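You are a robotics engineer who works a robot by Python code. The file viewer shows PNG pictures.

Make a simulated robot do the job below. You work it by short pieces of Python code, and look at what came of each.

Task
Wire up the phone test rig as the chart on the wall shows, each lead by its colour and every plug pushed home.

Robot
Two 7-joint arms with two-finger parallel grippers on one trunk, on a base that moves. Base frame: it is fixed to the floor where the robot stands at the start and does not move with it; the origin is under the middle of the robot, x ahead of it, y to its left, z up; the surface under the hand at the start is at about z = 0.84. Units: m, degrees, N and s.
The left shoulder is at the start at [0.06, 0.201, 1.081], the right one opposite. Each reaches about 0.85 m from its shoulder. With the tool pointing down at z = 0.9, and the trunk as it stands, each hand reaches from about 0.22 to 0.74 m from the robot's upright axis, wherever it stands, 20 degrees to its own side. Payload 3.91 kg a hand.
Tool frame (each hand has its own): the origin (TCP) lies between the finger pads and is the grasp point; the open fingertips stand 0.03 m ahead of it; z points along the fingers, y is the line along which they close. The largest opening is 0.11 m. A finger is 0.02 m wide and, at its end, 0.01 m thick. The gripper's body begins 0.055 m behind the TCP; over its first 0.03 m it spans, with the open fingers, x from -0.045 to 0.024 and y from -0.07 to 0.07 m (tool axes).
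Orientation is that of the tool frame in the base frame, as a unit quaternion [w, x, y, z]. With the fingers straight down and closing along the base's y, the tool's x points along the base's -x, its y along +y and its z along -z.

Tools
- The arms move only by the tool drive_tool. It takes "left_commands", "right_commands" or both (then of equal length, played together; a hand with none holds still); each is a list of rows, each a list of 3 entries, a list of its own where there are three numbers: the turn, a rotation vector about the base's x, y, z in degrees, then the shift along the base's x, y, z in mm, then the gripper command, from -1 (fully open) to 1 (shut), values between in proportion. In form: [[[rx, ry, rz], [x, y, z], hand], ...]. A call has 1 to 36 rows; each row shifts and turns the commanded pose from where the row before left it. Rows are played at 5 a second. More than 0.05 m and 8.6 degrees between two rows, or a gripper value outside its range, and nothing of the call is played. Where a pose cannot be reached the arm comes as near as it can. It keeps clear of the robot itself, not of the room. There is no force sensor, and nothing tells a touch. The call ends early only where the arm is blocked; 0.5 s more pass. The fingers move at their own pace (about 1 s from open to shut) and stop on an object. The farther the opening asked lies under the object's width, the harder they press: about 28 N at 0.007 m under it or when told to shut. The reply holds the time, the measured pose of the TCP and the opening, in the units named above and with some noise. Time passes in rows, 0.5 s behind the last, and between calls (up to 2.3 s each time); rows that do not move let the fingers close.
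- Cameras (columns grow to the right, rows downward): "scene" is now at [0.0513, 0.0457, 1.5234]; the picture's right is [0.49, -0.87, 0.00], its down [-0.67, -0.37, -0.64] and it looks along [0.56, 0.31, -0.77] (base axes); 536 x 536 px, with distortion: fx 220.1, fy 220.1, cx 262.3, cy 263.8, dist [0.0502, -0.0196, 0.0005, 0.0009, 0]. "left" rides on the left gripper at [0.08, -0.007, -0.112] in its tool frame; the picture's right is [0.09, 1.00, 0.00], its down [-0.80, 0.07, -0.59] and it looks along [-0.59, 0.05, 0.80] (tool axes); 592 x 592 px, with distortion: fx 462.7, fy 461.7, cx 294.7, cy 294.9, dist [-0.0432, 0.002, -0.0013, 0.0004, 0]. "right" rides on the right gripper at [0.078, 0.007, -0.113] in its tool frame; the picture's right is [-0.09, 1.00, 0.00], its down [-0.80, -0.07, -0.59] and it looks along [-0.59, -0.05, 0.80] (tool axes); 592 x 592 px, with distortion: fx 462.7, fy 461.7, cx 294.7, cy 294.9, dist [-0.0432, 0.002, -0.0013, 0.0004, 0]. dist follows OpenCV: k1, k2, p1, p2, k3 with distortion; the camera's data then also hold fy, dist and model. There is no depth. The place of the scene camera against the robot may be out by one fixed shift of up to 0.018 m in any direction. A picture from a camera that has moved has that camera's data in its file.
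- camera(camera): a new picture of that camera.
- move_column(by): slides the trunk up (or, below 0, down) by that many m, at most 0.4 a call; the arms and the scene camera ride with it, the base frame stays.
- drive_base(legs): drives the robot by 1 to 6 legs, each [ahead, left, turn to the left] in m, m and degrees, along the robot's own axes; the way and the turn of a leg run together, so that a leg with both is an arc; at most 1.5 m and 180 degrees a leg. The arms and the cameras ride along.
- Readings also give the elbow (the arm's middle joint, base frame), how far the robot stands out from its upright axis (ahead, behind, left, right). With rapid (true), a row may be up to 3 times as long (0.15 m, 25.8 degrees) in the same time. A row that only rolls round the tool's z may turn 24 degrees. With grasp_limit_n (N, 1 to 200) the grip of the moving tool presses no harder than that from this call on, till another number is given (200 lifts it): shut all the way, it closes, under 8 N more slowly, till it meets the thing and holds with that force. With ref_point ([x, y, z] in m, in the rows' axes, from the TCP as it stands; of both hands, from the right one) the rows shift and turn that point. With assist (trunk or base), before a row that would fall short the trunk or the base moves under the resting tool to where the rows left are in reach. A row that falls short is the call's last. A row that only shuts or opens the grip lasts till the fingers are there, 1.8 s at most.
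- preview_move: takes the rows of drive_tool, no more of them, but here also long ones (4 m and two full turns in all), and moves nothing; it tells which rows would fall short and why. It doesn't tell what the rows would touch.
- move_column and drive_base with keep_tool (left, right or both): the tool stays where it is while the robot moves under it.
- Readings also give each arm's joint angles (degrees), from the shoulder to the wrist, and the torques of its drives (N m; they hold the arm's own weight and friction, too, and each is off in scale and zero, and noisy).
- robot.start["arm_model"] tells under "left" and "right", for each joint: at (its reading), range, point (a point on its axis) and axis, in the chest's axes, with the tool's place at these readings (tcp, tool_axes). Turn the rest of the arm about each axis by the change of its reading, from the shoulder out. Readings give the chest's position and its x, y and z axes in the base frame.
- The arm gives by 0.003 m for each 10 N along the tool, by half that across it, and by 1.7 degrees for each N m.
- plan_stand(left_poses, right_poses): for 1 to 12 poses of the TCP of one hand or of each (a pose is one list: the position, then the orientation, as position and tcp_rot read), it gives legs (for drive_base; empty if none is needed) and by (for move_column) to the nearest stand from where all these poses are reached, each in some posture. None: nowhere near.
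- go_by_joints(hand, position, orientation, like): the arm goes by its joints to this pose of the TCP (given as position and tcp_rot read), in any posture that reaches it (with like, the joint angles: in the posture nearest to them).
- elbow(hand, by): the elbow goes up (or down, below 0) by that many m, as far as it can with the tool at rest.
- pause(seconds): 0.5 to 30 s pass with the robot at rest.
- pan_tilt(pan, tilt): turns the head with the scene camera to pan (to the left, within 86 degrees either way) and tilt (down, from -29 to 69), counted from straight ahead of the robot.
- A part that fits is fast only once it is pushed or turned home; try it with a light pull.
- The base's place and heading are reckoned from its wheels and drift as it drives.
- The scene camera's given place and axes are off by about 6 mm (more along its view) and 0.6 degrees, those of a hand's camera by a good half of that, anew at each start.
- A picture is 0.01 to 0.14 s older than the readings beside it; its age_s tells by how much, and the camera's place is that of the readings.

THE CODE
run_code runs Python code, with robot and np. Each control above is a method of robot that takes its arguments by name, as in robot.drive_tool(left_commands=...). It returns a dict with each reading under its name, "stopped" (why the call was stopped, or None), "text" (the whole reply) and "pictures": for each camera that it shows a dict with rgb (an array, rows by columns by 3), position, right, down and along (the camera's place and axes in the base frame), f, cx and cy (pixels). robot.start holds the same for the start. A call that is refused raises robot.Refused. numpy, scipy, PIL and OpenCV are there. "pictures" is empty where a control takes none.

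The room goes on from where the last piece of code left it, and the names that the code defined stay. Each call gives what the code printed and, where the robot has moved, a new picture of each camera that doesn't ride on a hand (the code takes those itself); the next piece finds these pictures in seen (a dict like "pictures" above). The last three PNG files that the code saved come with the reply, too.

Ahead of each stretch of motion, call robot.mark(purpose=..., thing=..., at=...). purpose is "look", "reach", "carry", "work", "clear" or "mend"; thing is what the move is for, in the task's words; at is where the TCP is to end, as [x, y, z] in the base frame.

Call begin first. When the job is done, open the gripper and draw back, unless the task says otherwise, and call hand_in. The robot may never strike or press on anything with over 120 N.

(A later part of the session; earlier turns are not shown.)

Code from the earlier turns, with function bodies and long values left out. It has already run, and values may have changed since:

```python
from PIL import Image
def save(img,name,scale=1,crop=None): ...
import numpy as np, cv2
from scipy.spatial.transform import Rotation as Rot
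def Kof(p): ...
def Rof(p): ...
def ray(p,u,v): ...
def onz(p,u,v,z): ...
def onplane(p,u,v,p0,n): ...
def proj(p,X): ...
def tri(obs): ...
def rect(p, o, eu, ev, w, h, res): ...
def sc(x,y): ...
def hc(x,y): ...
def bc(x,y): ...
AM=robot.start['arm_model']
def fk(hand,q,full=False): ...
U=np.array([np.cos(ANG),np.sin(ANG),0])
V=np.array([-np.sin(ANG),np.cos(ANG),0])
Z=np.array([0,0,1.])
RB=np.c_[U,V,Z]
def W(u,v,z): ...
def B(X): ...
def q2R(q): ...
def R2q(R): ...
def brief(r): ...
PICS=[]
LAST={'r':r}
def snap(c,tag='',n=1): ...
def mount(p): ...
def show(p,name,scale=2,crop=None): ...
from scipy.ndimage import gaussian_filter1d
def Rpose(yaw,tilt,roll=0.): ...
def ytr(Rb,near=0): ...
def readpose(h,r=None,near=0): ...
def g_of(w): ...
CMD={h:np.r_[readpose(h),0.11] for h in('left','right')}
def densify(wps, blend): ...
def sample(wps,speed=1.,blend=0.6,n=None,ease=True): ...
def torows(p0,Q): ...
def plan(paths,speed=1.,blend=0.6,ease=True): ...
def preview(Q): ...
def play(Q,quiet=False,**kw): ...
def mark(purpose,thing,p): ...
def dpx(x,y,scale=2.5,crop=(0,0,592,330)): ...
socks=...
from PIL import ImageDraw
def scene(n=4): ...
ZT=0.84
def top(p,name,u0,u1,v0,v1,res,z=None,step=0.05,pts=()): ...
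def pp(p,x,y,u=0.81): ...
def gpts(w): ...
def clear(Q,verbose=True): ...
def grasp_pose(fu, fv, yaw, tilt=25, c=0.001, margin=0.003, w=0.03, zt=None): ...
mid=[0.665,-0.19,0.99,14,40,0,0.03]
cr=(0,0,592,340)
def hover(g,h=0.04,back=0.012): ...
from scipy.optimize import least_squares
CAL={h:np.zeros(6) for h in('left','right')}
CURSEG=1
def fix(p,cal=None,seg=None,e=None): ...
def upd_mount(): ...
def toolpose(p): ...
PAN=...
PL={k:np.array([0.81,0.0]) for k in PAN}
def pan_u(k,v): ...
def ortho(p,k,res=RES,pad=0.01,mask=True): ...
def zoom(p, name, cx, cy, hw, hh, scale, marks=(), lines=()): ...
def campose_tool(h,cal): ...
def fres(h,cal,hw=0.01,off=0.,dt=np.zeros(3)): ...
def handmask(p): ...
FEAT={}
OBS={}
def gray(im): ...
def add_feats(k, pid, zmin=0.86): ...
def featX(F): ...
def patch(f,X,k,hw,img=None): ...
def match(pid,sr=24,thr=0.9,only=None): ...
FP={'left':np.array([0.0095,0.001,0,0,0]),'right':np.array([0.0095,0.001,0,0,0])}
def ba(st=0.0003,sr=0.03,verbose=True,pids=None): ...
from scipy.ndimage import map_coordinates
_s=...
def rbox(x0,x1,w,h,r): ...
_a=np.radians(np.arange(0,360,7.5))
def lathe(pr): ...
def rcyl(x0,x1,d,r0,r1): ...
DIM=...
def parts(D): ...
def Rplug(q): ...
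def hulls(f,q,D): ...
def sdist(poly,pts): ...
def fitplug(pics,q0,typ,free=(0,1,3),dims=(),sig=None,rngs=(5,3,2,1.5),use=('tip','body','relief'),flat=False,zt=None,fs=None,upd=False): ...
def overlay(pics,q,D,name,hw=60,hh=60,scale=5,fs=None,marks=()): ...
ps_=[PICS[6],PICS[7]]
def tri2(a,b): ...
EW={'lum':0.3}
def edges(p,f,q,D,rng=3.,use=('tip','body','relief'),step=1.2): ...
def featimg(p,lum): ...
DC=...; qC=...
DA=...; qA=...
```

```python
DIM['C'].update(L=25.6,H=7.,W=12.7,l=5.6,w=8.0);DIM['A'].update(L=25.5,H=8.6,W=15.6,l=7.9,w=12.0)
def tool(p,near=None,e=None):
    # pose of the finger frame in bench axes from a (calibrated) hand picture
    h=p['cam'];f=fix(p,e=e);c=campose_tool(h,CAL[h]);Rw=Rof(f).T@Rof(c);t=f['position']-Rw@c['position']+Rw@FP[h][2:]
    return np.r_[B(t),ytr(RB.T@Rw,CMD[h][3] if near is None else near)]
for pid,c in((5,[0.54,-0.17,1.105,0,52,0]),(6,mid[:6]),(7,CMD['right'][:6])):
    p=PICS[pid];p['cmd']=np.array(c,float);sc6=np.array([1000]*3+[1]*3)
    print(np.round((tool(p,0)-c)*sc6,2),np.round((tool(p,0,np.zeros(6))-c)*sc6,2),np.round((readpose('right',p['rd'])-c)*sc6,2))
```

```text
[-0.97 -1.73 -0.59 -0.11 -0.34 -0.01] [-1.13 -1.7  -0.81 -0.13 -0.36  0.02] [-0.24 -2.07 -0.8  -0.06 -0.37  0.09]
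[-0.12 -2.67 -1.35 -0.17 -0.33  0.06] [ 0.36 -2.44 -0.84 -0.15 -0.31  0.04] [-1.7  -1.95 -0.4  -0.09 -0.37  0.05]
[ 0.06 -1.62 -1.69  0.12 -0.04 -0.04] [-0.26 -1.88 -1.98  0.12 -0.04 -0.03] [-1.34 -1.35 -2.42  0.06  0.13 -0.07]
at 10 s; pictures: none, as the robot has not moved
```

```python
def sync(p,rot=True):
    h=p['cam'];a=tool(p);CMD[h][:6 if rot else 3]=a[:6 if rot else 3];return a
def snap(c,tag='',n=3):
    ims=[]
    for i in range(n):
        p=robot.camera(camera=c)['pictures'][c];ims.append(p['rgb'].astype(np.float32))
    p=dict(p);p['rgb']=np.clip(np.mean(ims,0)+0.5,0,255).astype(np.uint8)
    p['cam']=c;p['tag']=tag;p['rd']={k:v for k,v in LAST['r'].items() if k not in('pictures','text')};p['seg']=CURSEG;p['cmd']=CMD[c][:6].copy()
    PICS.append(p);p['id']=len(PICS)-1
    return p
def locate(p,st=0.0006,sr=0.04,quiet=False):
    # pose of one picture against the known panel features
    for srch in(24,8):
        n,d=match(p['id'],sr=srch)
        o=[(featX(FEAT[i]),uv) for (i,pid),uv in OBS.items() if pid==p['id']]
        if len(o)<1: print('locate: no features');return 0
        X=np.array([a for a,_ in o]);uv=np.array([a for _,a in o])
        res=least_squares(lambda e:np.r_[(proj(fix(p,e=e*1e-3),X)-uv).ravel()/0.2,e[:3]*1e-3/st*0.7,e[3:]*1e-3/np.radians(sr)*0.7],np.zeros(6),loss='soft_l1',f_scale=2.5)
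        p['e']=res.x*1e-3
    if not quiet: print('locate',p['id'],n,'rms %.2f'%(np.sqrt(np.mean(res.fun[:-6]**2))*0.2),'e',np.round(B(res.x[:3]),2),np.round(np.degrees(B(p['e'][3:])),3))
    return n
S6=np.array([1000]*3+[1]*3)
def err(p): print('tool',np.round(tool(p),4),'minus cmd',np.round((tool(p)-p['cmd'])*S6,2),'open',p['rd'][p['cam']+'_opening'])
sync(PICS[7])
g=grasp_pose(0.7635,-0.1664,47.3,c=0.0012,w=0.028);clear(g)
a=g.copy();a[2]+=0.012
Q=plan({'right':[a,g]},speed=0.4);print(len(Q['right']))
r=play(Q);p=snap('right','atgrasp');locate(p);err(p);show(p,'r.png',2.5,(0,0,592,380))
overlay([p],qC,DIM['C'],'z.png',70,70,7)
```

```text
clearance [(('finger', 'table'), np.float64(1.2)), (('body', 'spk'), np.float64(17.7)), (('body', 'pro'), np.float64(18.3)), (('finger', 'pro'), np.float64(24.6))]
4
t 11.2 right read [ 0.7449 -0.184   0.8721 47.0411 24.8612  0.1966] cmd [ 0.7467 -0.1846  0.8726 47.3    25.      0.      0.028 ] open 0.0278 q [34.4, 62.4, 42.9, 69.8, -48.6, 47.2, -34.6]
locate 8 1 rms 0.00 e [ 0.18 -0.21  0.32] [ 0.    -0.004 -0.003]
tool [ 0.7486 -0.1847  0.8721 47.1456 24.9688  0.2161] minus cmd [ 1.89 -0.11 -0.56 -0.15 -0.03  0.22] open 0.0278
at 11 s; pictures: scene, r.png, z.png
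```

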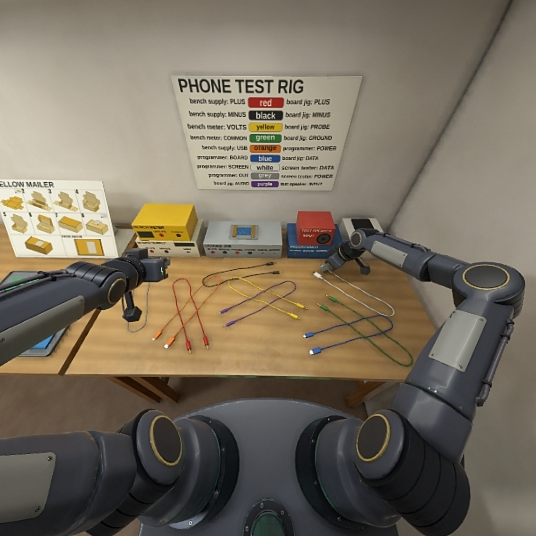

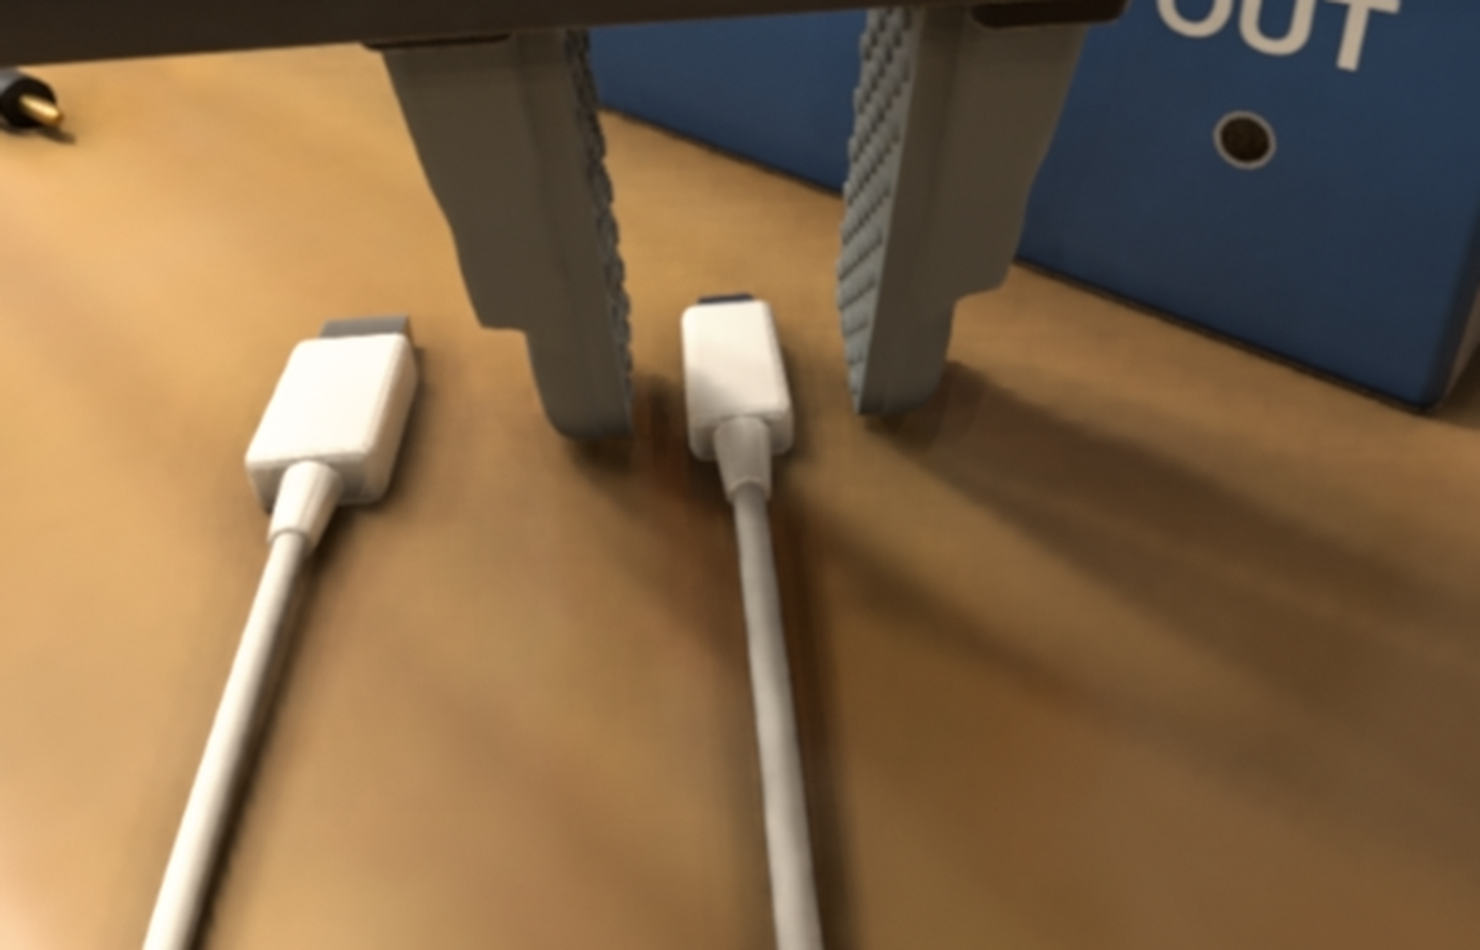

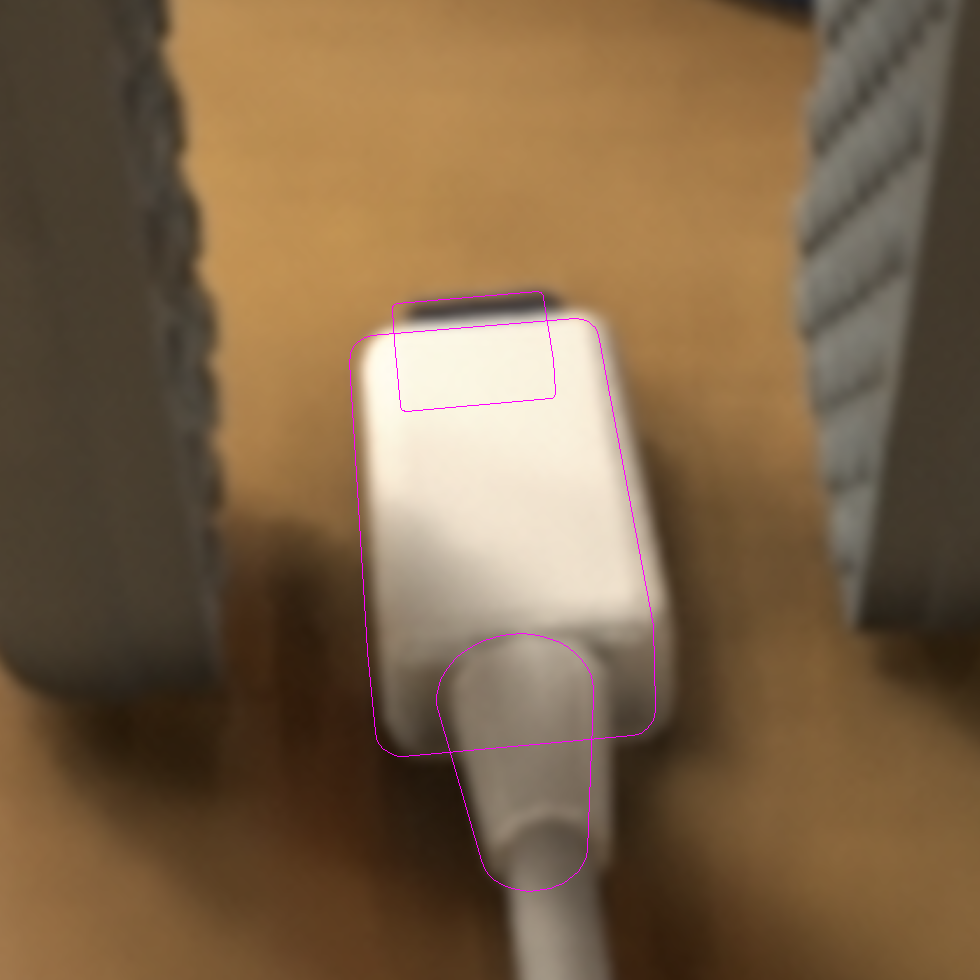

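```python
def grip(h,w,n=1,**kw):
    q=CMD[h].copy();q[6]=w;return play({h:np.array([q]*n)},**kw)
p8=p
for nme,q_,ty in(('C',qC,'C'),('A',qA,'A')):
    qq,_=fitplug([p8],q_,ty,free=(0,1,2),rngs=(3,2,1.5,1.0));print(nme,(qq-q_)[:3]*1000)
r=grip('right',0.0);p=snap('right','closed');locate(p);err(p)
def ftool(p):
    # the picture's camera in a frame that rides with the hand, laid as if the hand stood at the origin with yaw 0 and its working tilt
    h=p['cam'];c=campose_tool(h,CAL[h]);R=RB@Rpose(0,p.get('tilt',25),0);q=dict(c)
    q.update(position=R@(c['position']-FP[h][2:]),right=R@c['right'],down=R@c['down'],along=R@c['along'],rgb=p['rgb']);return q
h0=np.array([0.0243,0,-0.0289,0,0,0])
hq,_=fitplug([p],h0,'C',free=(0,1,2,3,4),sig=[1,1,1,2,2,2],rngs=(3,2,1.5,1),fs=[ftool(p)])
overlay([p],hq,DIM['C'],'z.png',70,70,7,fs=[ftool(p)])
```

```text
plug [ 0.7625 -0.1682  0.8452] [47.33  0.    0.  ] {} med 0.25 n 195 sd [0.26 0.26 0.27]
C [-1.0137 -1.8588  1.5582]
plug [ 0.7239 -0.1343  0.845 ] [46.64  0.    0.  ] {} med 0.15 n 229 sd [0.12 0.26 0.18]
A [ 0.4289 -1.3806  0.9962]
t 11.8 right read [ 0.7446 -0.1841  0.8725 47.0411 24.8612  0.1966] cmd [ 0.7467 -0.1846  0.8726 47.3    25.      0.      0.    ] open 0.0118 q [34.4, 62.3, 43.0, 69.8, -48.6, 47.3, -34.6]
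locate 9 1 rms 0.00 e [ 0.16 -0.23  0.24] [-0.    -0.003 -0.003]
tool [ 0.7484 -0.1848  0.8724 47.1514 24.9378  0.2638] minus cmd [ 1.65 -0.17 -0.22 -0.15 -0.06  0.26] open 0.0118
plug [ 0.0148 -0.0002 -0.0226] [-1.27 -3.78  0.  ] {} med 0.21 n 92 sd [1.29 0.19 0.84 0.36 0.61]
at 12 s; pictures: scene, z.png
```

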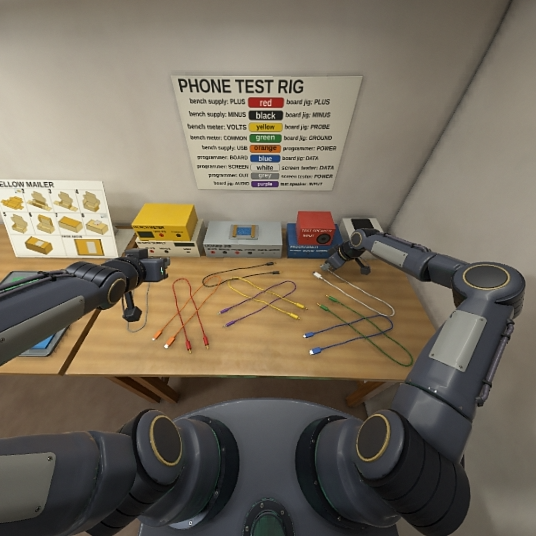

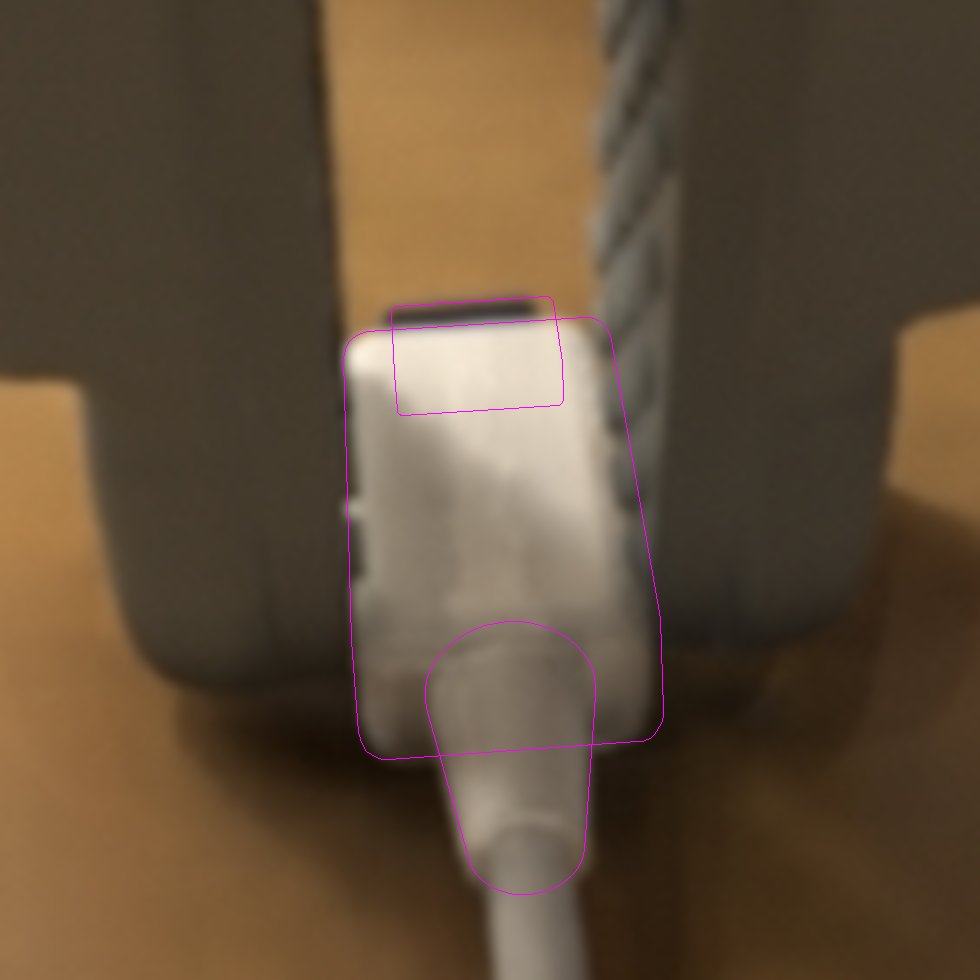

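```python
p9=p;m_=255-handmask(p9);p9['hm']=m_
hq,_=fitplug([p9],[0.0252,0,-0.0287,0,0,0],'C',free=(1,2),sig=[1,1,1,2,2,2],rngs=(2,1.5,1),fs=[ftool(p9)])
def sock_est(name,k,pid,x,y,crop=(0,0,592,330)):
    f=fix(PICS[pid]);vm=(PAN[k][0]+PAN[k][1])/2
    return B(onplane(f,*dpx(x,y,2.5,crop),W(PL[k][0],vm,0.9),U-PL[k][1]*V))
PK=dict(s='sup',m='met',j='jig',p='pro',k='spk',t='tes')
SOCK={k:sock_est(k,PK[k[0]],p_['id'],x,y) for k,(p_,x,y) in socks.items()}
for k,v in SOCK.items(): print(k,v)
def ins_pose(S,hq,typ,gap,tilt=25,w=0.0,yaw=0.):
    # hand pose that puts the plug's tip 'gap' before the socket S (in-hand pose hq)
    Rp=Rplug(hq);Rt=Rplug([0,0,0,yaw,0,0])@Rp.T@Rpose(0,tilt,0);Rw=Rplug([0,0,0,yaw,0,0])@Rp.T
    d=Rplug([0,0,0,yaw,0,0])[:,0];face=np.array(S)-d*(gap+DIM[typ]['l']/1000)
    return np.r_[face-Rw@hq[:3],ytr(Rt,0),w]
CMD['right'][:3]=[0.7472,-0.1855,0.8723]
t_=ins_pose(SOCK['tDATA'],hq,'C',0.014);print(t_)
c0=CMD['right']
w1=c0+[-0.008,-0.012,0.03,-3,0,0,0];w2=t_+[-0.018,0.025,0.012,6,0,0,0]
Q=plan({'right':[w1,w2,t_]},speed=0.7);clear(Q['right']);preview(Q)
# where the elbow would stand at most
def elbow_circle(h,q):
    sh=B(np.array(LAST['r']['chest position'])+np.array(LAST['r']['chest axes']).T@AM[h]['point'][1]);wr=q[:3]-Rpose(*q[3:6])[:,2]*0.205
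    d=np.linalg.norm(wr-sh);a=(0.338**2-0.312**2+d*d)/(2*d);rr=np.sqrt(max(0.338**2-a*a,0));n=(wr-sh)/d;c=sh+a*n
    return d,c,rr,c[1]-rr*np.sqrt(1-n[1]**2)
print(elbow_circle('right',t_),elbow_circle('right',t_+[0,-0.075,0,0,0,0,0]))
```

```text
plug [ 0.0252  0.0001 -0.0295] [0. 0. 0.] {} med 0.39 n 88 sd [0.09 0.08]
sPLUS [0.812  0.5403 0.8646]
sMINUS [0.812  0.4794 0.8647]
sUSB [0.812  0.3882 0.864 ]
mVOLTS [0.812  0.4692 0.9558]
mCOMMON [0.812  0.4034 0.9554]
jPLUS [0.8107 0.285  0.8643]
jMINUS [0.8104 0.2341 0.8643]
jPROBE [0.8101 0.1817 0.8642]
jGROUND [0.8098 0.1278 0.8642]
jDATA [0.8095 0.0768 0.872 ]
jAUDIO [0.8092 0.0286 0.8717]
pPOWER [ 0.8087 -0.0587  0.8716]
pBOARD [ 0.8085 -0.1121  0.8713]
pSCREEN [ 0.8084 -0.1662  0.871 ]
pOUT [ 0.8082 -0.2195  0.8709]
kINPUT [ 0.808  -0.0992  0.9521]
tDATA [ 0.8068 -0.3199  0.8711]
tPOWER [ 0.8067 -0.3907  0.8708]
[ 0.762  -0.32    0.9006  0.     25.      0.      0.    ]
clearance [(('finger', 'table'), np.float64(9.8)), (('finger', 'tes'), np.float64(24.3)), (('body', 'spk'), np.float64(24.8)), (('body', 'pro'), np.float64(27.1))]
11 rows: every row is in reach
(np.float64(0.5413842200645271), array([ 0.4345, -0.2359,  1.0838]), np.float64(0.17965569173398196), np.float64(-0.4054904673511607)) (np.float64(0.5705338377672476), array([ 0.4331, -0.2748,  1.0837]), np.float64(0.15555522634189792), np.float64(-0.41417041459994053))
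at 12 s; pictures: scene
```

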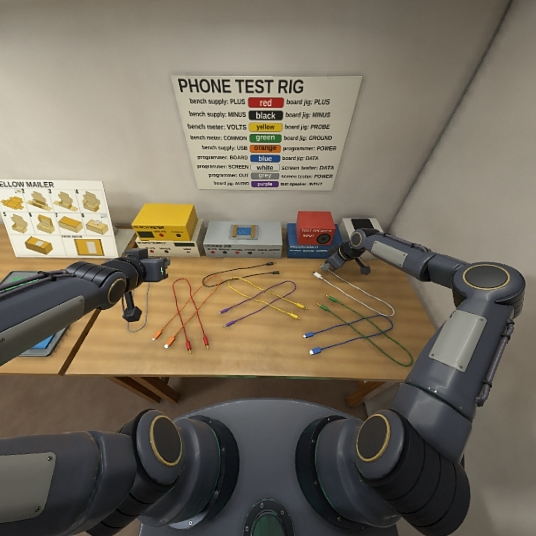

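```python
t_=ins_pose(SOCK['tDATA'],np.array([0.0252,0,-0.0287,0,0,0]),'C',0.014)
w2=t_+[-0.018,0.025,0.012,6,0,0,0]
Q=plan({'right':[w1,w2,t_]},speed=0.7)
mark('carry','white lead, small USB plug to screen tester DATA',t_)
r=play(Q);print('elbow',B(r['right_elbow']),r['stands out'])
p=snap('right','pre');locate(p);err(p);show(p,'r.png',2.5,(0,0,592,380))
overlay([p9,p],np.array([0.0252,0,-0.0287,0,0,0]),DIM['C'],'z.png',45,70,7,fs=[ftool(p9),ftool(p)])
```

```text
t 14.6 right read [ 0.7591 -0.3181  0.8996  0.0395 24.8455  0.0167] cmd [ 0.762  -0.3199  0.8998  0.     25.      0.      0.    ] open 0.0118 q [33.0, 53.0, 26.9, 68.5, -50.1, 39.1, 8.2]
elbow [ 0.3898 -0.3483  1.2226] [0.674, 0.287, 0.358, 0.485]
locate 10 10 rms 0.14 e [ 2.4  -0.4  -1.14] [-0.006  0.001 -0.003]
tool [ 0.7614 -0.3191  0.8989 -0.0633 24.8195 -0.068 ] minus cmd [-0.61  0.85 -0.84 -0.06 -0.18 -0.07] open 0.0118
at 15 s; pictures: scene, r.png, z.png
```

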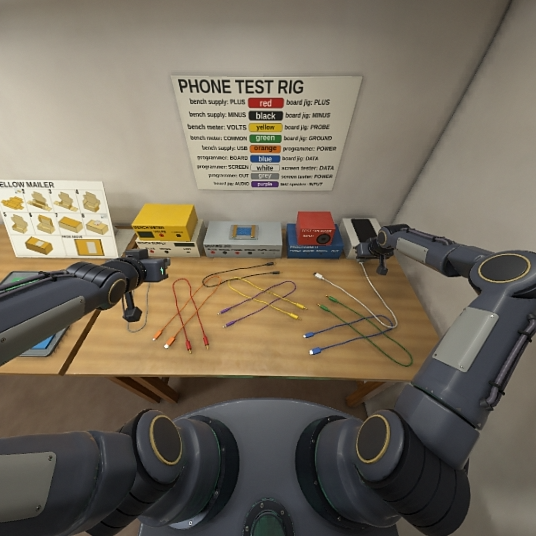

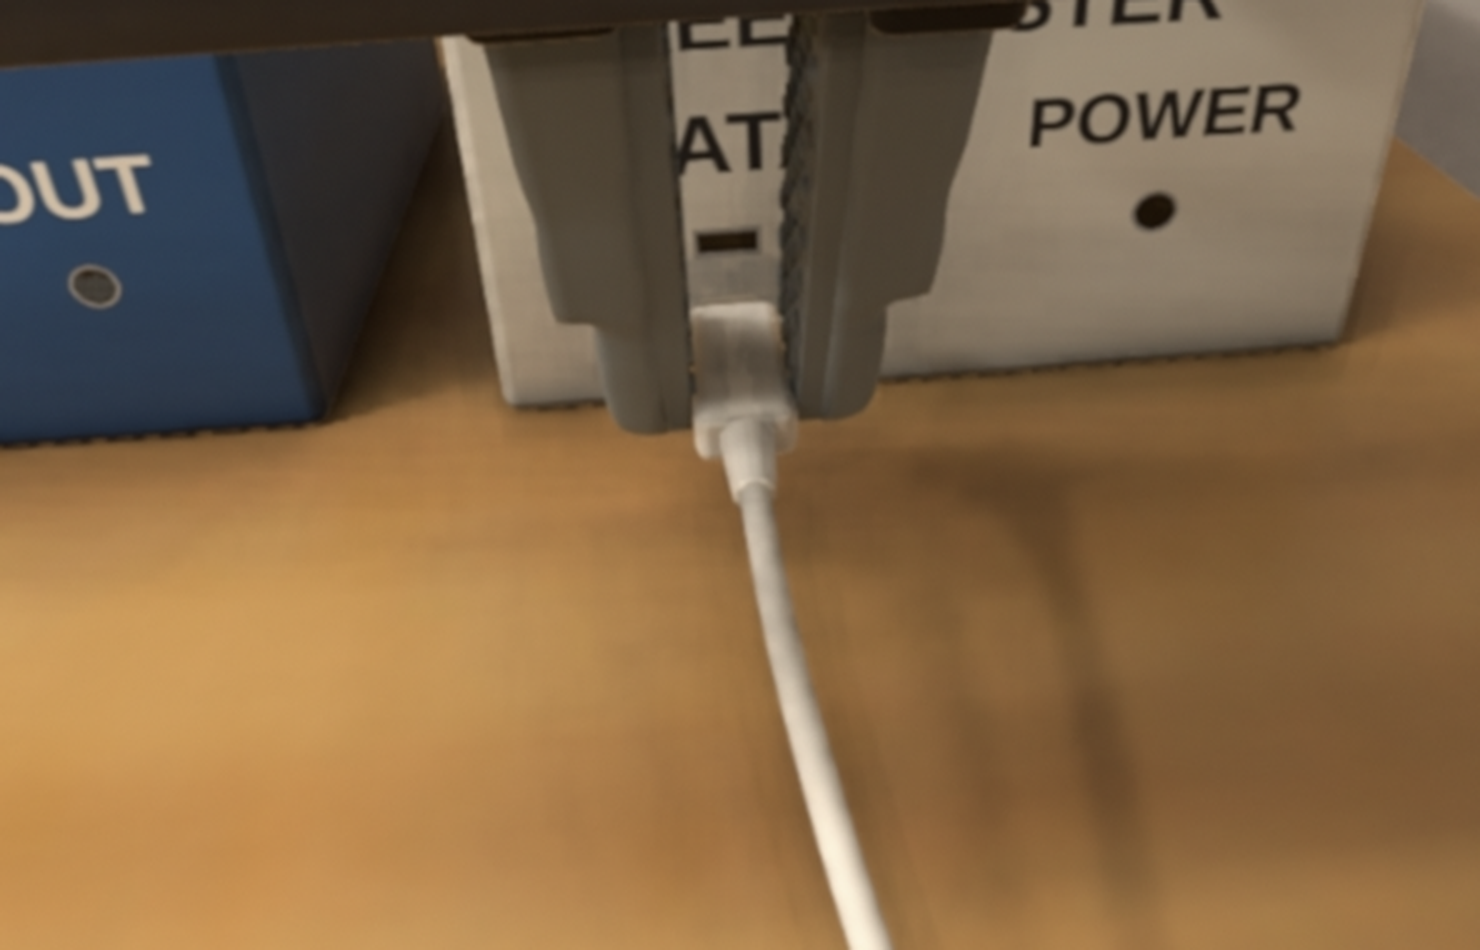

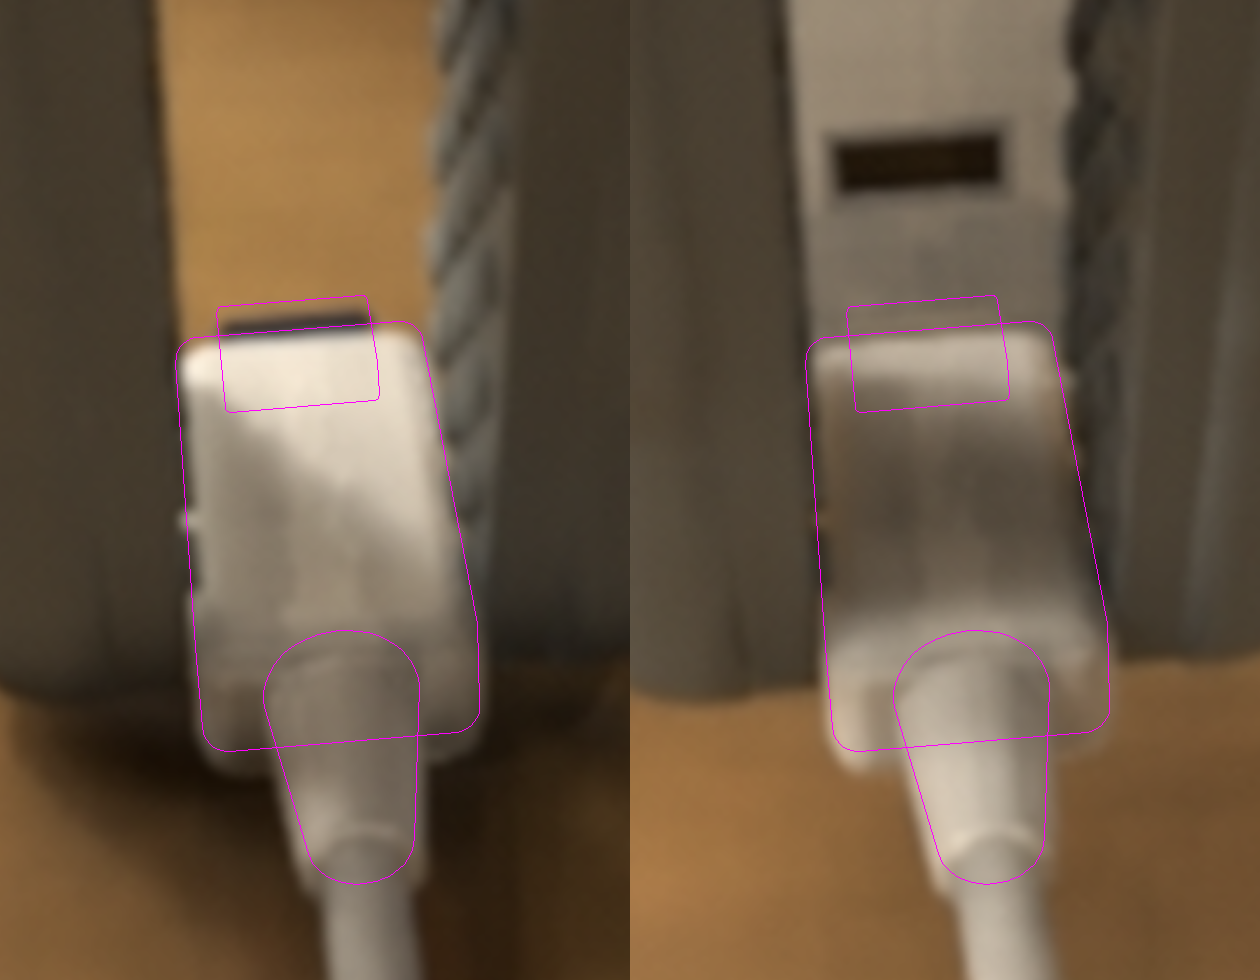

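```python
p10=p
for k in('tes','pro'): print(add_feats(k,10))
for pid in(5,6,7,8,9,10): print(pid,match(pid,sr=16))
upd_mount();ba(st=0.0008,sr=0.05)
def find_sock(p,name,rad=None,X0=None,show_=None,sr=0.003):
    k=PK[name[0]];f=fix(p);S=SOCK[name] if X0 is None else X0;res=0.0001
    u=pan_u(k,S[1])-PROUD.get(name,0);X=W(u,S[1],S[2]);eu=-V-PL[k][1]*U
    ry,rz=rad or SRAD[STYP[name]];hy=int(ry/res);hz=int(rz/res);m=int(sr/res);H=max(hy,hz)+m+2
    im=rect(f,X-eu*H*res+Z*H*res,eu,-Z,(2*H+1.5)*res,(2*H+1.5)*res,res);G=im.astype(np.float32)
    best=[]
    for dy in range(-m,m+1):
        for dx in range(-m,m+1):
            A=G[H+dy-hz:H+dy+hz+1:2,H+dx-hy:H+dx+hy+1:2];A=A-A.mean((0,1));best.append((A*A[::-1,::-1]).sum()/(A*A).sum())
    C=np.array(best).reshape(2*m+1,-1);y,x=np.unravel_index(C[1:-1,1:-1].argmax(),(2*m-1,2*m-1));y+=1;x+=1
    dx=x-m+0.5*(C[y,x-1]-C[y,x+1])/(C[y,x-1]-2*C[y,x]+C[y,x+1]);dy=y-m+0.5*(C[y-1,x]-C[y+1,x])/(C[y-1,x]-2*C[y,x]+C[y+1,x])
    if show_:
        I=Image.fromarray(im).resize((im.shape[1]*3,im.shape[0]*3));d=ImageDraw.Draw(I);cx,cy=(H+dx+.5)*3,(H+dy+.5)*3;d.line([(cx-20,cy),(cx+20,cy)],fill='cyan');d.line([(cx,cy-20),(cx,cy+20)],fill='cyan');I.save(show_)
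    return B(X+eu*dx*res-Z*dy*res),round(float(C[y,x]),3)
PROUD={}
STYP=dict(sPLUS='ban',sMINUS='ban',sUSB='A',mVOLTS='ban',mCOMMON='ban',jPLUS='ban',jMINUS='ban',jPROBE='ban',jGROUND='ban',jDATA='C',jAUDIO='aud',pPOWER='C',pBOARD='A',pSCREEN='A',pOUT='bar',kINPUT='aud',tDATA='C',tPOWER='bar')
SRAD=dict(C=(0.0056,0.003),A=(0.0078,0.004),ban=(0.005,0.005),aud=(0.0035,0.0035),bar=(0.0045,0.0045))
for nme in('tDATA','tPOWER','pOUT'):
    for pid in(5,6,7,10):
        if proj(fix(PICS[pid]),W(*SOCK[nme])).min()>5 and proj(fix(PICS[pid]),W(*SOCK[nme])).max()<585: print(nme,pid,find_sock(PICS[pid],nme,show_='o.png' if (nme,pid)==('tDATA',10) else None))
for pid in(5,6,7,8,9,10): err(PICS[pid])
```

```text
2
2
5 (70, array([0.0005, 0.0005]))
6 (9, array([ 0.0037, -0.0167]))
7 (10, array([0.0036, 0.0059]))
8 (1, array([-0.0085, -0.0146]))
9 (1, array([-0.006 ,  0.0062]))
10 (10, array([0.0124, 0.0069]))
cost 26.771079977364398 n 214 it 2
left [0. 0. 0.] [0. 0. 0.] sd [4. 4. 4.] [0.4 0.4 0.4] fp [9.7 1.  0.  0.  0. ]
right [-0.5732 -2.2767  4.7291] [-0.0428  0.0573  0.2079] sd [0.5801 0.566  0.5992] [0.1107 0.1198 0.0756] fp [ 9.4588  1.0311 -0.2522 -0.1115 -0.0567]
{'sup': ([0.812, 0.0], np.float64(20.0)), 'met': ([0.812, 0.0], np.float64(20.0)), 'jig': ([0.8084, 0.0073], np.float64(2.08)), 'pro': ([0.8063, 0.0075], np.float64(0.97)), 'spk': ([0.8059, 0.0045], np.float64(1.38)), 'tes': ([0.8046, 0.0042], np.float64(1.9))}
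seg {0: array([0., 0., 0.]), 1: array([0., 0., 0.])}
5 right look 86 rms 0.04 e [ 0.13 -0.31  0.07] [-0.048  0.     0.022]
6 right mid 76 rms 0.03 e [-1.03 -0.4  -0.5 ] [ 0.026  0.014 -0.03 ]
7 right hover 10 rms 0.03 e [0.05 0.76 0.2 ] [ 0.012 -0.003  0.002]
8 right atgrasp 1 rms 0.01 e [0.12 0.19 0.44] [ 0.002 -0.005  0.002]
9 right closed 1 rms 0.01 e [0.1  0.17 0.37] [ 0.002 -0.004  0.001]
10 right pre 13 rms 0.05 e [ 0.65 -0.42 -0.58] [ 0.002  0.002 -0.009]
tDATA 5 (array([ 0.8048, -0.3191,  0.8717]), 0.994)
tDATA 6 (array([ 0.8048, -0.3191,  0.8718]), 0.994)
tDATA 10 (array([ 0.8048, -0.3191,  0.8717]), 0.967)
tPOWER 5 (array([ 0.8045, -0.3893,  0.8715]), 0.995)
tPOWER 10 (array([ 0.8045, -0.3893,  0.8715]), 0.996)
pOUT 5 (array([ 0.8057, -0.2191,  0.8717]), 0.953)
pOUT 6 (array([ 0.8057, -0.219 ,  0.8718]), 0.972)
pOUT 7 (array([ 0.8057, -0.2189,  0.8717]), 0.991)
pOUT 10 (array([ 0.8057, -0.2188,  0.8718]), 0.95)
tool [ 0.5387 -0.171   1.1042 -0.1183 51.6235 -0.0239] minus cmd [-1.31 -0.95 -0.83 -0.12 -0.38 -0.02] open 0.0295
tool [ 0.6638 -0.192   0.9886 13.8051 39.6658  0.0659] minus cmd [-1.22 -1.98 -1.39 -0.19 -0.33  0.07] open 0.0295
tool [ 0.7377 -0.194   0.9107 48.1077 24.9463 -0.0296] minus cmd [-1.18 -0.66 -1.7   0.11 -0.05 -0.03] open 0.0295
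tool [ 0.7476 -0.1838  0.8722 47.1348 24.9512  0.2153] minus cmd [ 0.86  0.75 -0.38 -0.17 -0.05  0.22] open 0.0278
tool [ 0.7474 -0.1839  0.8726 47.1406 24.9205  0.2629] minus cmd [ 0.63  0.7  -0.02 -0.16 -0.08  0.26] open 0.0118
tool [ 0.7593 -0.3181  0.8995 -0.0842 24.7987 -0.0622] minus cmd [-2.69  1.84 -0.24 -0.08 -0.2  -0.06] open 0.0118
at 15 s; pictures: o.png
```

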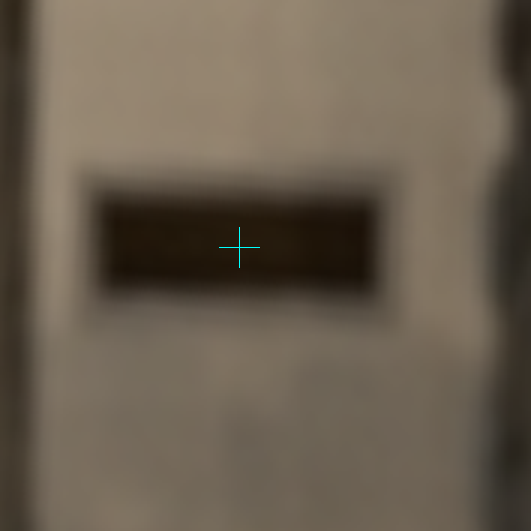

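```python
from scipy.optimize._numdiff import approx_derivative
def jointfit(plugs,pics,freepics,dims,rngs=(3,2,1.5,1.0),esig=1.0):
    # plugs: list of (q0,typ); dims: list of dim names per plug; freepics: ids whose translation is free
    n=len(plugs);e0={p['id']:p.get('e',np.zeros(6)).copy() for p in pics}
    def unpack(x):
        i=0;o=[]
        for (q0,ty),dm in zip(plugs,dims):
            q=np.array(q0,float);q[:3]+=x[i:i+3]*1e-3;q[3]+=x[i+3];i+=4;D=dict(DIM[ty])
            for k in dm: D[k]+=x[i];i+=1
            o.append((q,D))
        es=dict(e0)
        for pid in freepics: es[pid]=e0[pid]+np.r_[x[i:i+3]*1e-3,0,0,0];i+=3
        return o,es,x[i]
    x=np.zeros(4*n+sum(len(d) for d in dims)+3*len(freepics)+1)
    sg=np.concatenate([np.r_[5,5,5,10,[1.0]*len(d)] for d in dims]+[[esig]*3*len(freepics),[0.4]])
    for rng in rngs:
        o,es,b=unpack(x);E=[[edges(p,fix(p,e=es[p['id']]),q,D,rng) for q,D in o] for p in pics]
        def fun(x):
            o,es,b=unpack(x);out=[]
            for p,Ep in zip(pics,E):
                f=fix(p,e=es[p['id']])
                for (q,D),e in zip(o,Ep):
                    H,_=hulls(f,q,D)
                    for k,(pts,w) in e.items():
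                        if len(pts): out.append((sdist(H[k][0],pts)-(b if k!='tip' else 0))*w*(0.5 if k=='relief' else 1)/0.5)
            return np.r_[np.concatenate(out),x/sg*0.7]
        res=least_squares(fun,x,jac=lambda x:approx_derivative(fun,x,method='2-point',abs_step=0.01),loss='soft_l1',f_scale=1.,max_nfev=10);x=res.x
    o,es,b=unpack(x)
    for (q,D),dm in zip(o,dims): print(np.round(q,4),{k:round(float(D[k]),2) for k in dm})
    print('bias',round(b,2),{pid:np.round(B(es[pid][:3])*1000,2) for pid in freepics},'med',np.median(abs(res.fun))*0.5)
    return o,es
def inhand(q,tl,tilt=25):
    Rt=Rpose(*tl[3:6]);R0=Rpose(0,tilt,0);M=R0@Rt.T;Rp=M@Rplug(q);a=Rot.from_matrix(Rp).as_euler('ZYX',degrees=True)
    return np.r_[M@(q[:3]-tl[:3]),a[0],-a[1],a[2]]
qC2,_=fitplug(ps_,qC+[-0.001,0.001,0,0,0,0],'C',free=(0,1,2,3),rngs=(3,2,1.5,1))
qA2,_=fitplug(ps_,qA+[-0.001,0.001,0,0,0,0],'A',free=(0,1,2,3),rngs=(3,2,1.5,1))
o,es=jointfit([(qC2,'C'),(qA2,'A')],[PICS[6],PICS[7],p8],[8],[('L','W','H','l','w','s0','s1','sl'),('L','W','H','l','w')])
p8['e']=es[8];tl=tool(p8);print(tl,'inhand',inhand(o[0][0],tl))
Image.fromarray(np.vstack([overlay([PICS[7],p8],q_,D_,None,45,45,7) for q_,D_ in o])).save('z.png')
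im,m,f=ortho(p10,'tes',res=0.0002,pad=0.015);I=Image.fromarray(im);d=ImageDraw.Draw(I)
for z in(0.838,0.840,0.842): y=(PAN['tes'][3]+0.015-z)/0.0002;d.line([(500,y),(520,y)],fill='cyan');d.text((525,y-5),str(z),fill='cyan')
I.crop((400,380,900,495)).resize((1500,345)).save('o.png')
```

```text
plug [ 0.7617 -0.1661  0.8442] [47.24  0.    0.  ] {} med 0.15 n 310 sd [0.08 0.07 0.07 0.16]
plug [ 0.722  -0.1326  0.8445] [46.62  0.    0.  ] {} med 0.16 n 358 sd [0.05 0.05 0.05 0.14]
[ 0.7617 -0.166   0.8443 47.3277  0.      0.    ] {'L': 26.03, 'W': 12.53, 'H': 6.84, 'l': 5.23, 'w': 7.68, 's0': 6.61, 's1': 4.94, 'sl': 10.07}
[ 0.7219 -0.1327  0.8444 46.5115  0.      0.    ] {'L': 24.89, 'W': 15.25, 'H': 9.12, 'l': 7.92, 'w': 11.89}
bias 0.27 {8: array([-1.15, -0.05,  0.67])} med 0.14334420770533995
[ 0.7463 -0.1841  0.8725 47.1348 24.9512  0.2153] inhand [ 0.0237  0.0009 -0.0282  0.1929  0.048  -0.2155]
at 15 s; pictures: z.png, o.png
```

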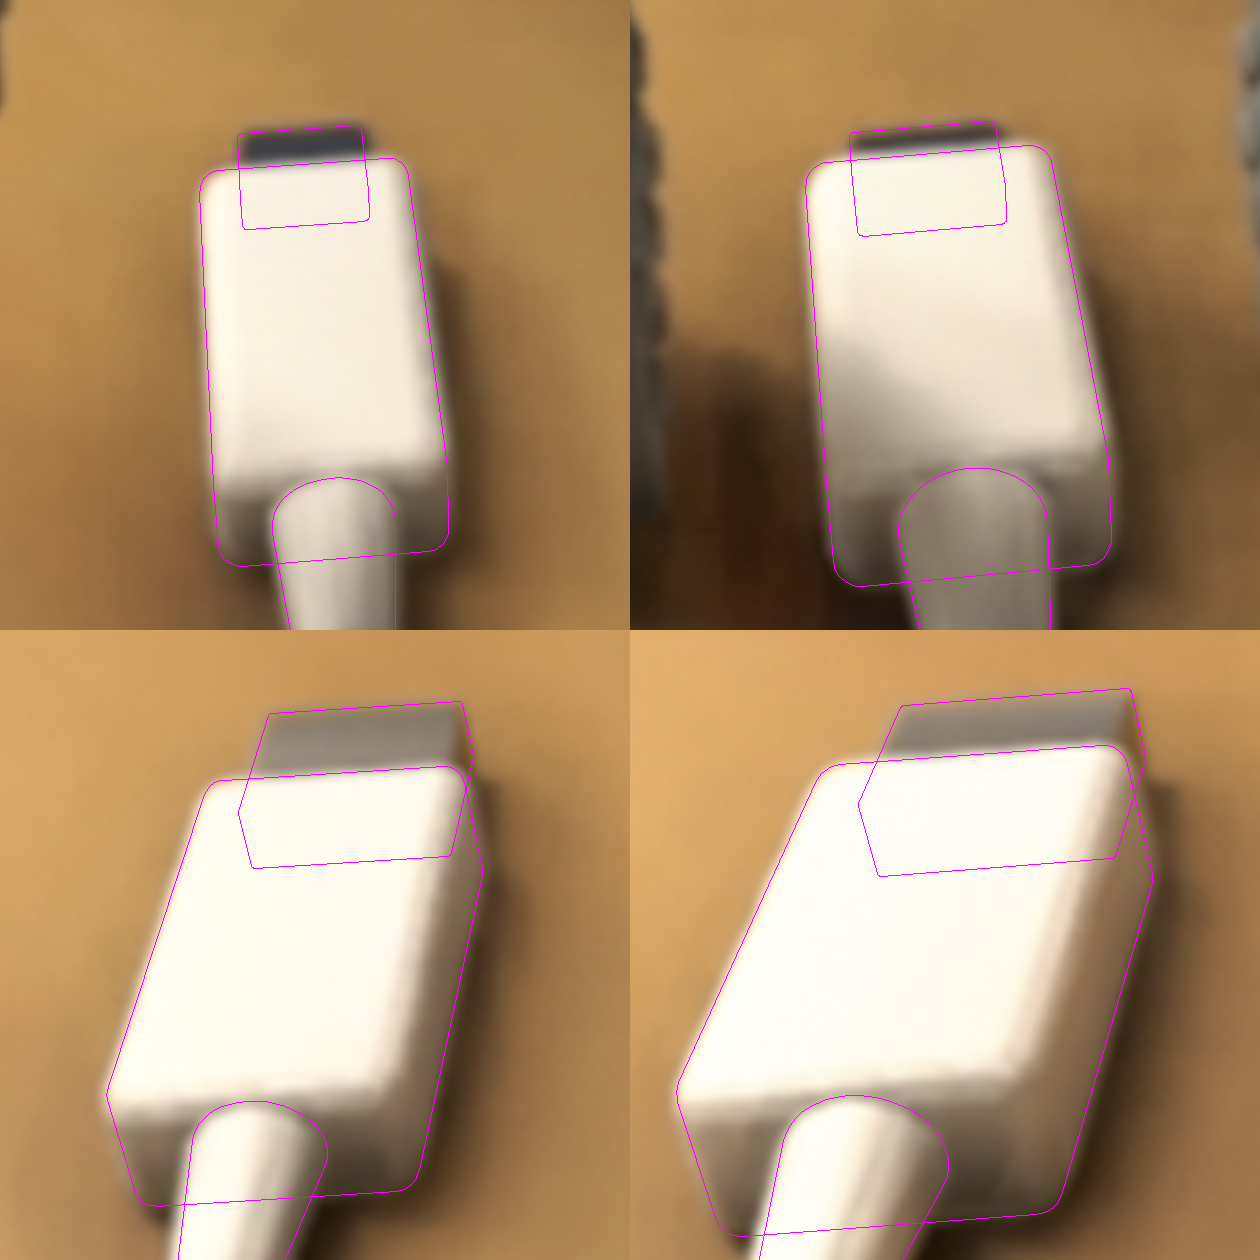

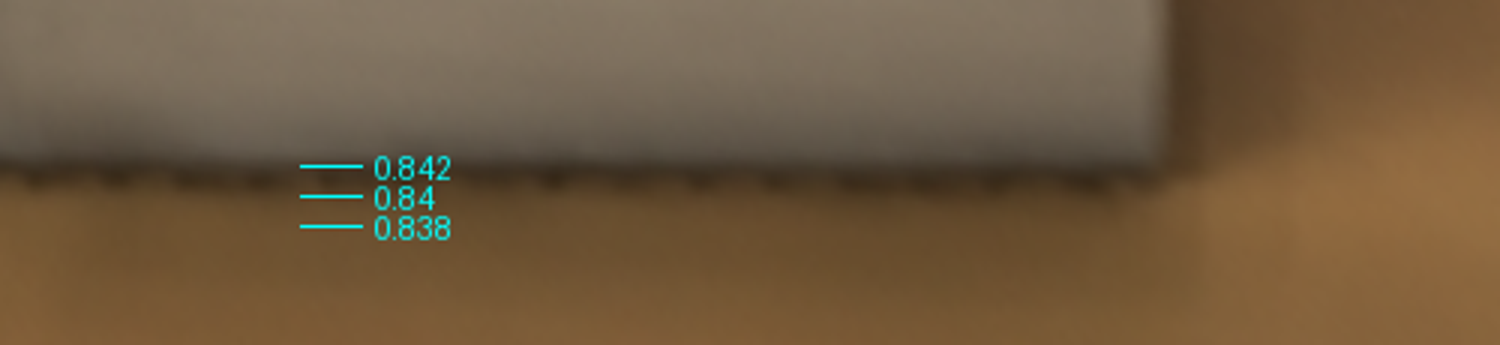

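```python
DIM['C'].update(L=26.2,W=12.7,H=7.0,l=5.5,w=8.0,s0=6.8,s1=5.0,sl=10.);DIM['A'].update(L=25.1,W=15.4,H=9.0,l=7.9,w=11.9,s0=7.2,s1=5.2,sl=10)
ZT=0.8407
for pp_ in(p9,p10):
    pp_['hm']=np.full((592,592),255,np.uint8)
    hq,_=fitplug([pp_],[0.0237,0.0001,-0.0284,0,0,0],'C',free=(1,2,4),sig=[1,1,1,2,1,2],rngs=(2,1.5,1),fs=[ftool(pp_)])
    pp_.pop('hm')
overlay([p9,p10],hq,DIM['C'],'z.png',45,60,7,fs=[ftool(p9),ftool(p10)])
for nme in('tDATA','tPOWER','pOUT'): SOCK[nme]=find_sock(p10,nme)[0]
hq[3:]=0
sync(p10)
t_=ins_pose(SOCK['tDATA'],hq,'C',0.003,yaw=-0.3);print(t_,(t_-CMD['right'])[:6]*S6)
r=play(plan({'right':[t_]},speed=0.12))
p=snap('right','near');locate(p);err(p)
def rel(p,name,hq,typ,sock=None):
    # tip of the held plug against the socket, in mm: gap, left, up
    tl=tool(p);M=Rpose(*tl[3:6])@Rpose(0,p.get('tilt',25),0).T;tip=tl[:3]+M@(hq[:3]+Rplug(hq)[:,0]*DIM[typ]['l']/1000)
    S=SOCK[name] if sock is None else sock;d=(tip-S)*1000;print('tip-socket: in %.2f left %.2f up %.2f'%tuple(d),'angles',np.round(tl[3:]-[0,p.get('tilt',25),0],2));return d
def held_view(p,hq,typ,name,sock=None,hw=45,hh=60,scale=7):
    tl=tool(p);M=Rpose(*tl[3:6])@Rpose(0,p.get('tilt',25),0).T;a=Rot.from_matrix(M@Rplug(hq)).as_euler('ZYX',degrees=True)
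    q=np.r_[tl[:3]+M@hq[:3],a[0],-a[1],a[2]];f=fix(p);H,_=hulls(f,q,DIM[typ]);c=proj(f,W(*q[:3]))[0]
    mk=[proj(f,W(*SOCK[sock]))[0]] if sock else []
    A=zoom(p,None,c[0],c[1]-8,hw,hh,scale)[1];Bm=zoom(p,None,c[0],c[1]-8,hw,hh,scale,lines=[np.r_[h[0],h[0][:1]] for h in H.values()],marks=mk)[1]
    Image.fromarray(np.hstack([np.array(A),np.array(Bm)])).save(name);return q
rel(p,'tDATA',hq,'C');held_view(p,hq,'C','h.png','tDATA')
```

```text
plug [ 0.0237  0.0001 -0.0284] [ 0.   -0.63  0.  ] {} med 0.31 n 194 sd [0.03 0.06 0.3 ]
plug [ 0.0237  0.0001 -0.0283] [ 0.   -0.81  0.  ] {} med 0.15 n 156 sd [0.04 0.05 0.34]
[ 0.7726 -0.3191  0.8999 -0.3    25.      0.      0.    ] [13.266  -0.9567  0.4076 -0.2158  0.2013  0.0622]
t 15.6 right read [ 0.7728 -0.3184  0.9005 -0.5482 25.1773 -0.0358] cmd [ 0.7726 -0.3191  0.8999 -0.3    25.      0.      0.    ] open 0.0118 q [31.8, 55.0, 27.0, 64.5, -49.6, 40.5, 7.5]
locate 11 15 rms 0.17 e [ 0.3  -0.61 -1.3 ] [-0.007 -0.001 -0.021]
tool [ 0.7736 -0.3184  0.9005 -0.5521 25.1513  0.0058] minus cmd [ 1.    0.61  0.59 -0.25  0.15  0.01] open 0.0118
tip-socket: in -1.93 left 0.50 up 0.67 angles [-0.55  0.15  0.01]
at 16 s; pictures: scene, z.png, h.png
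```

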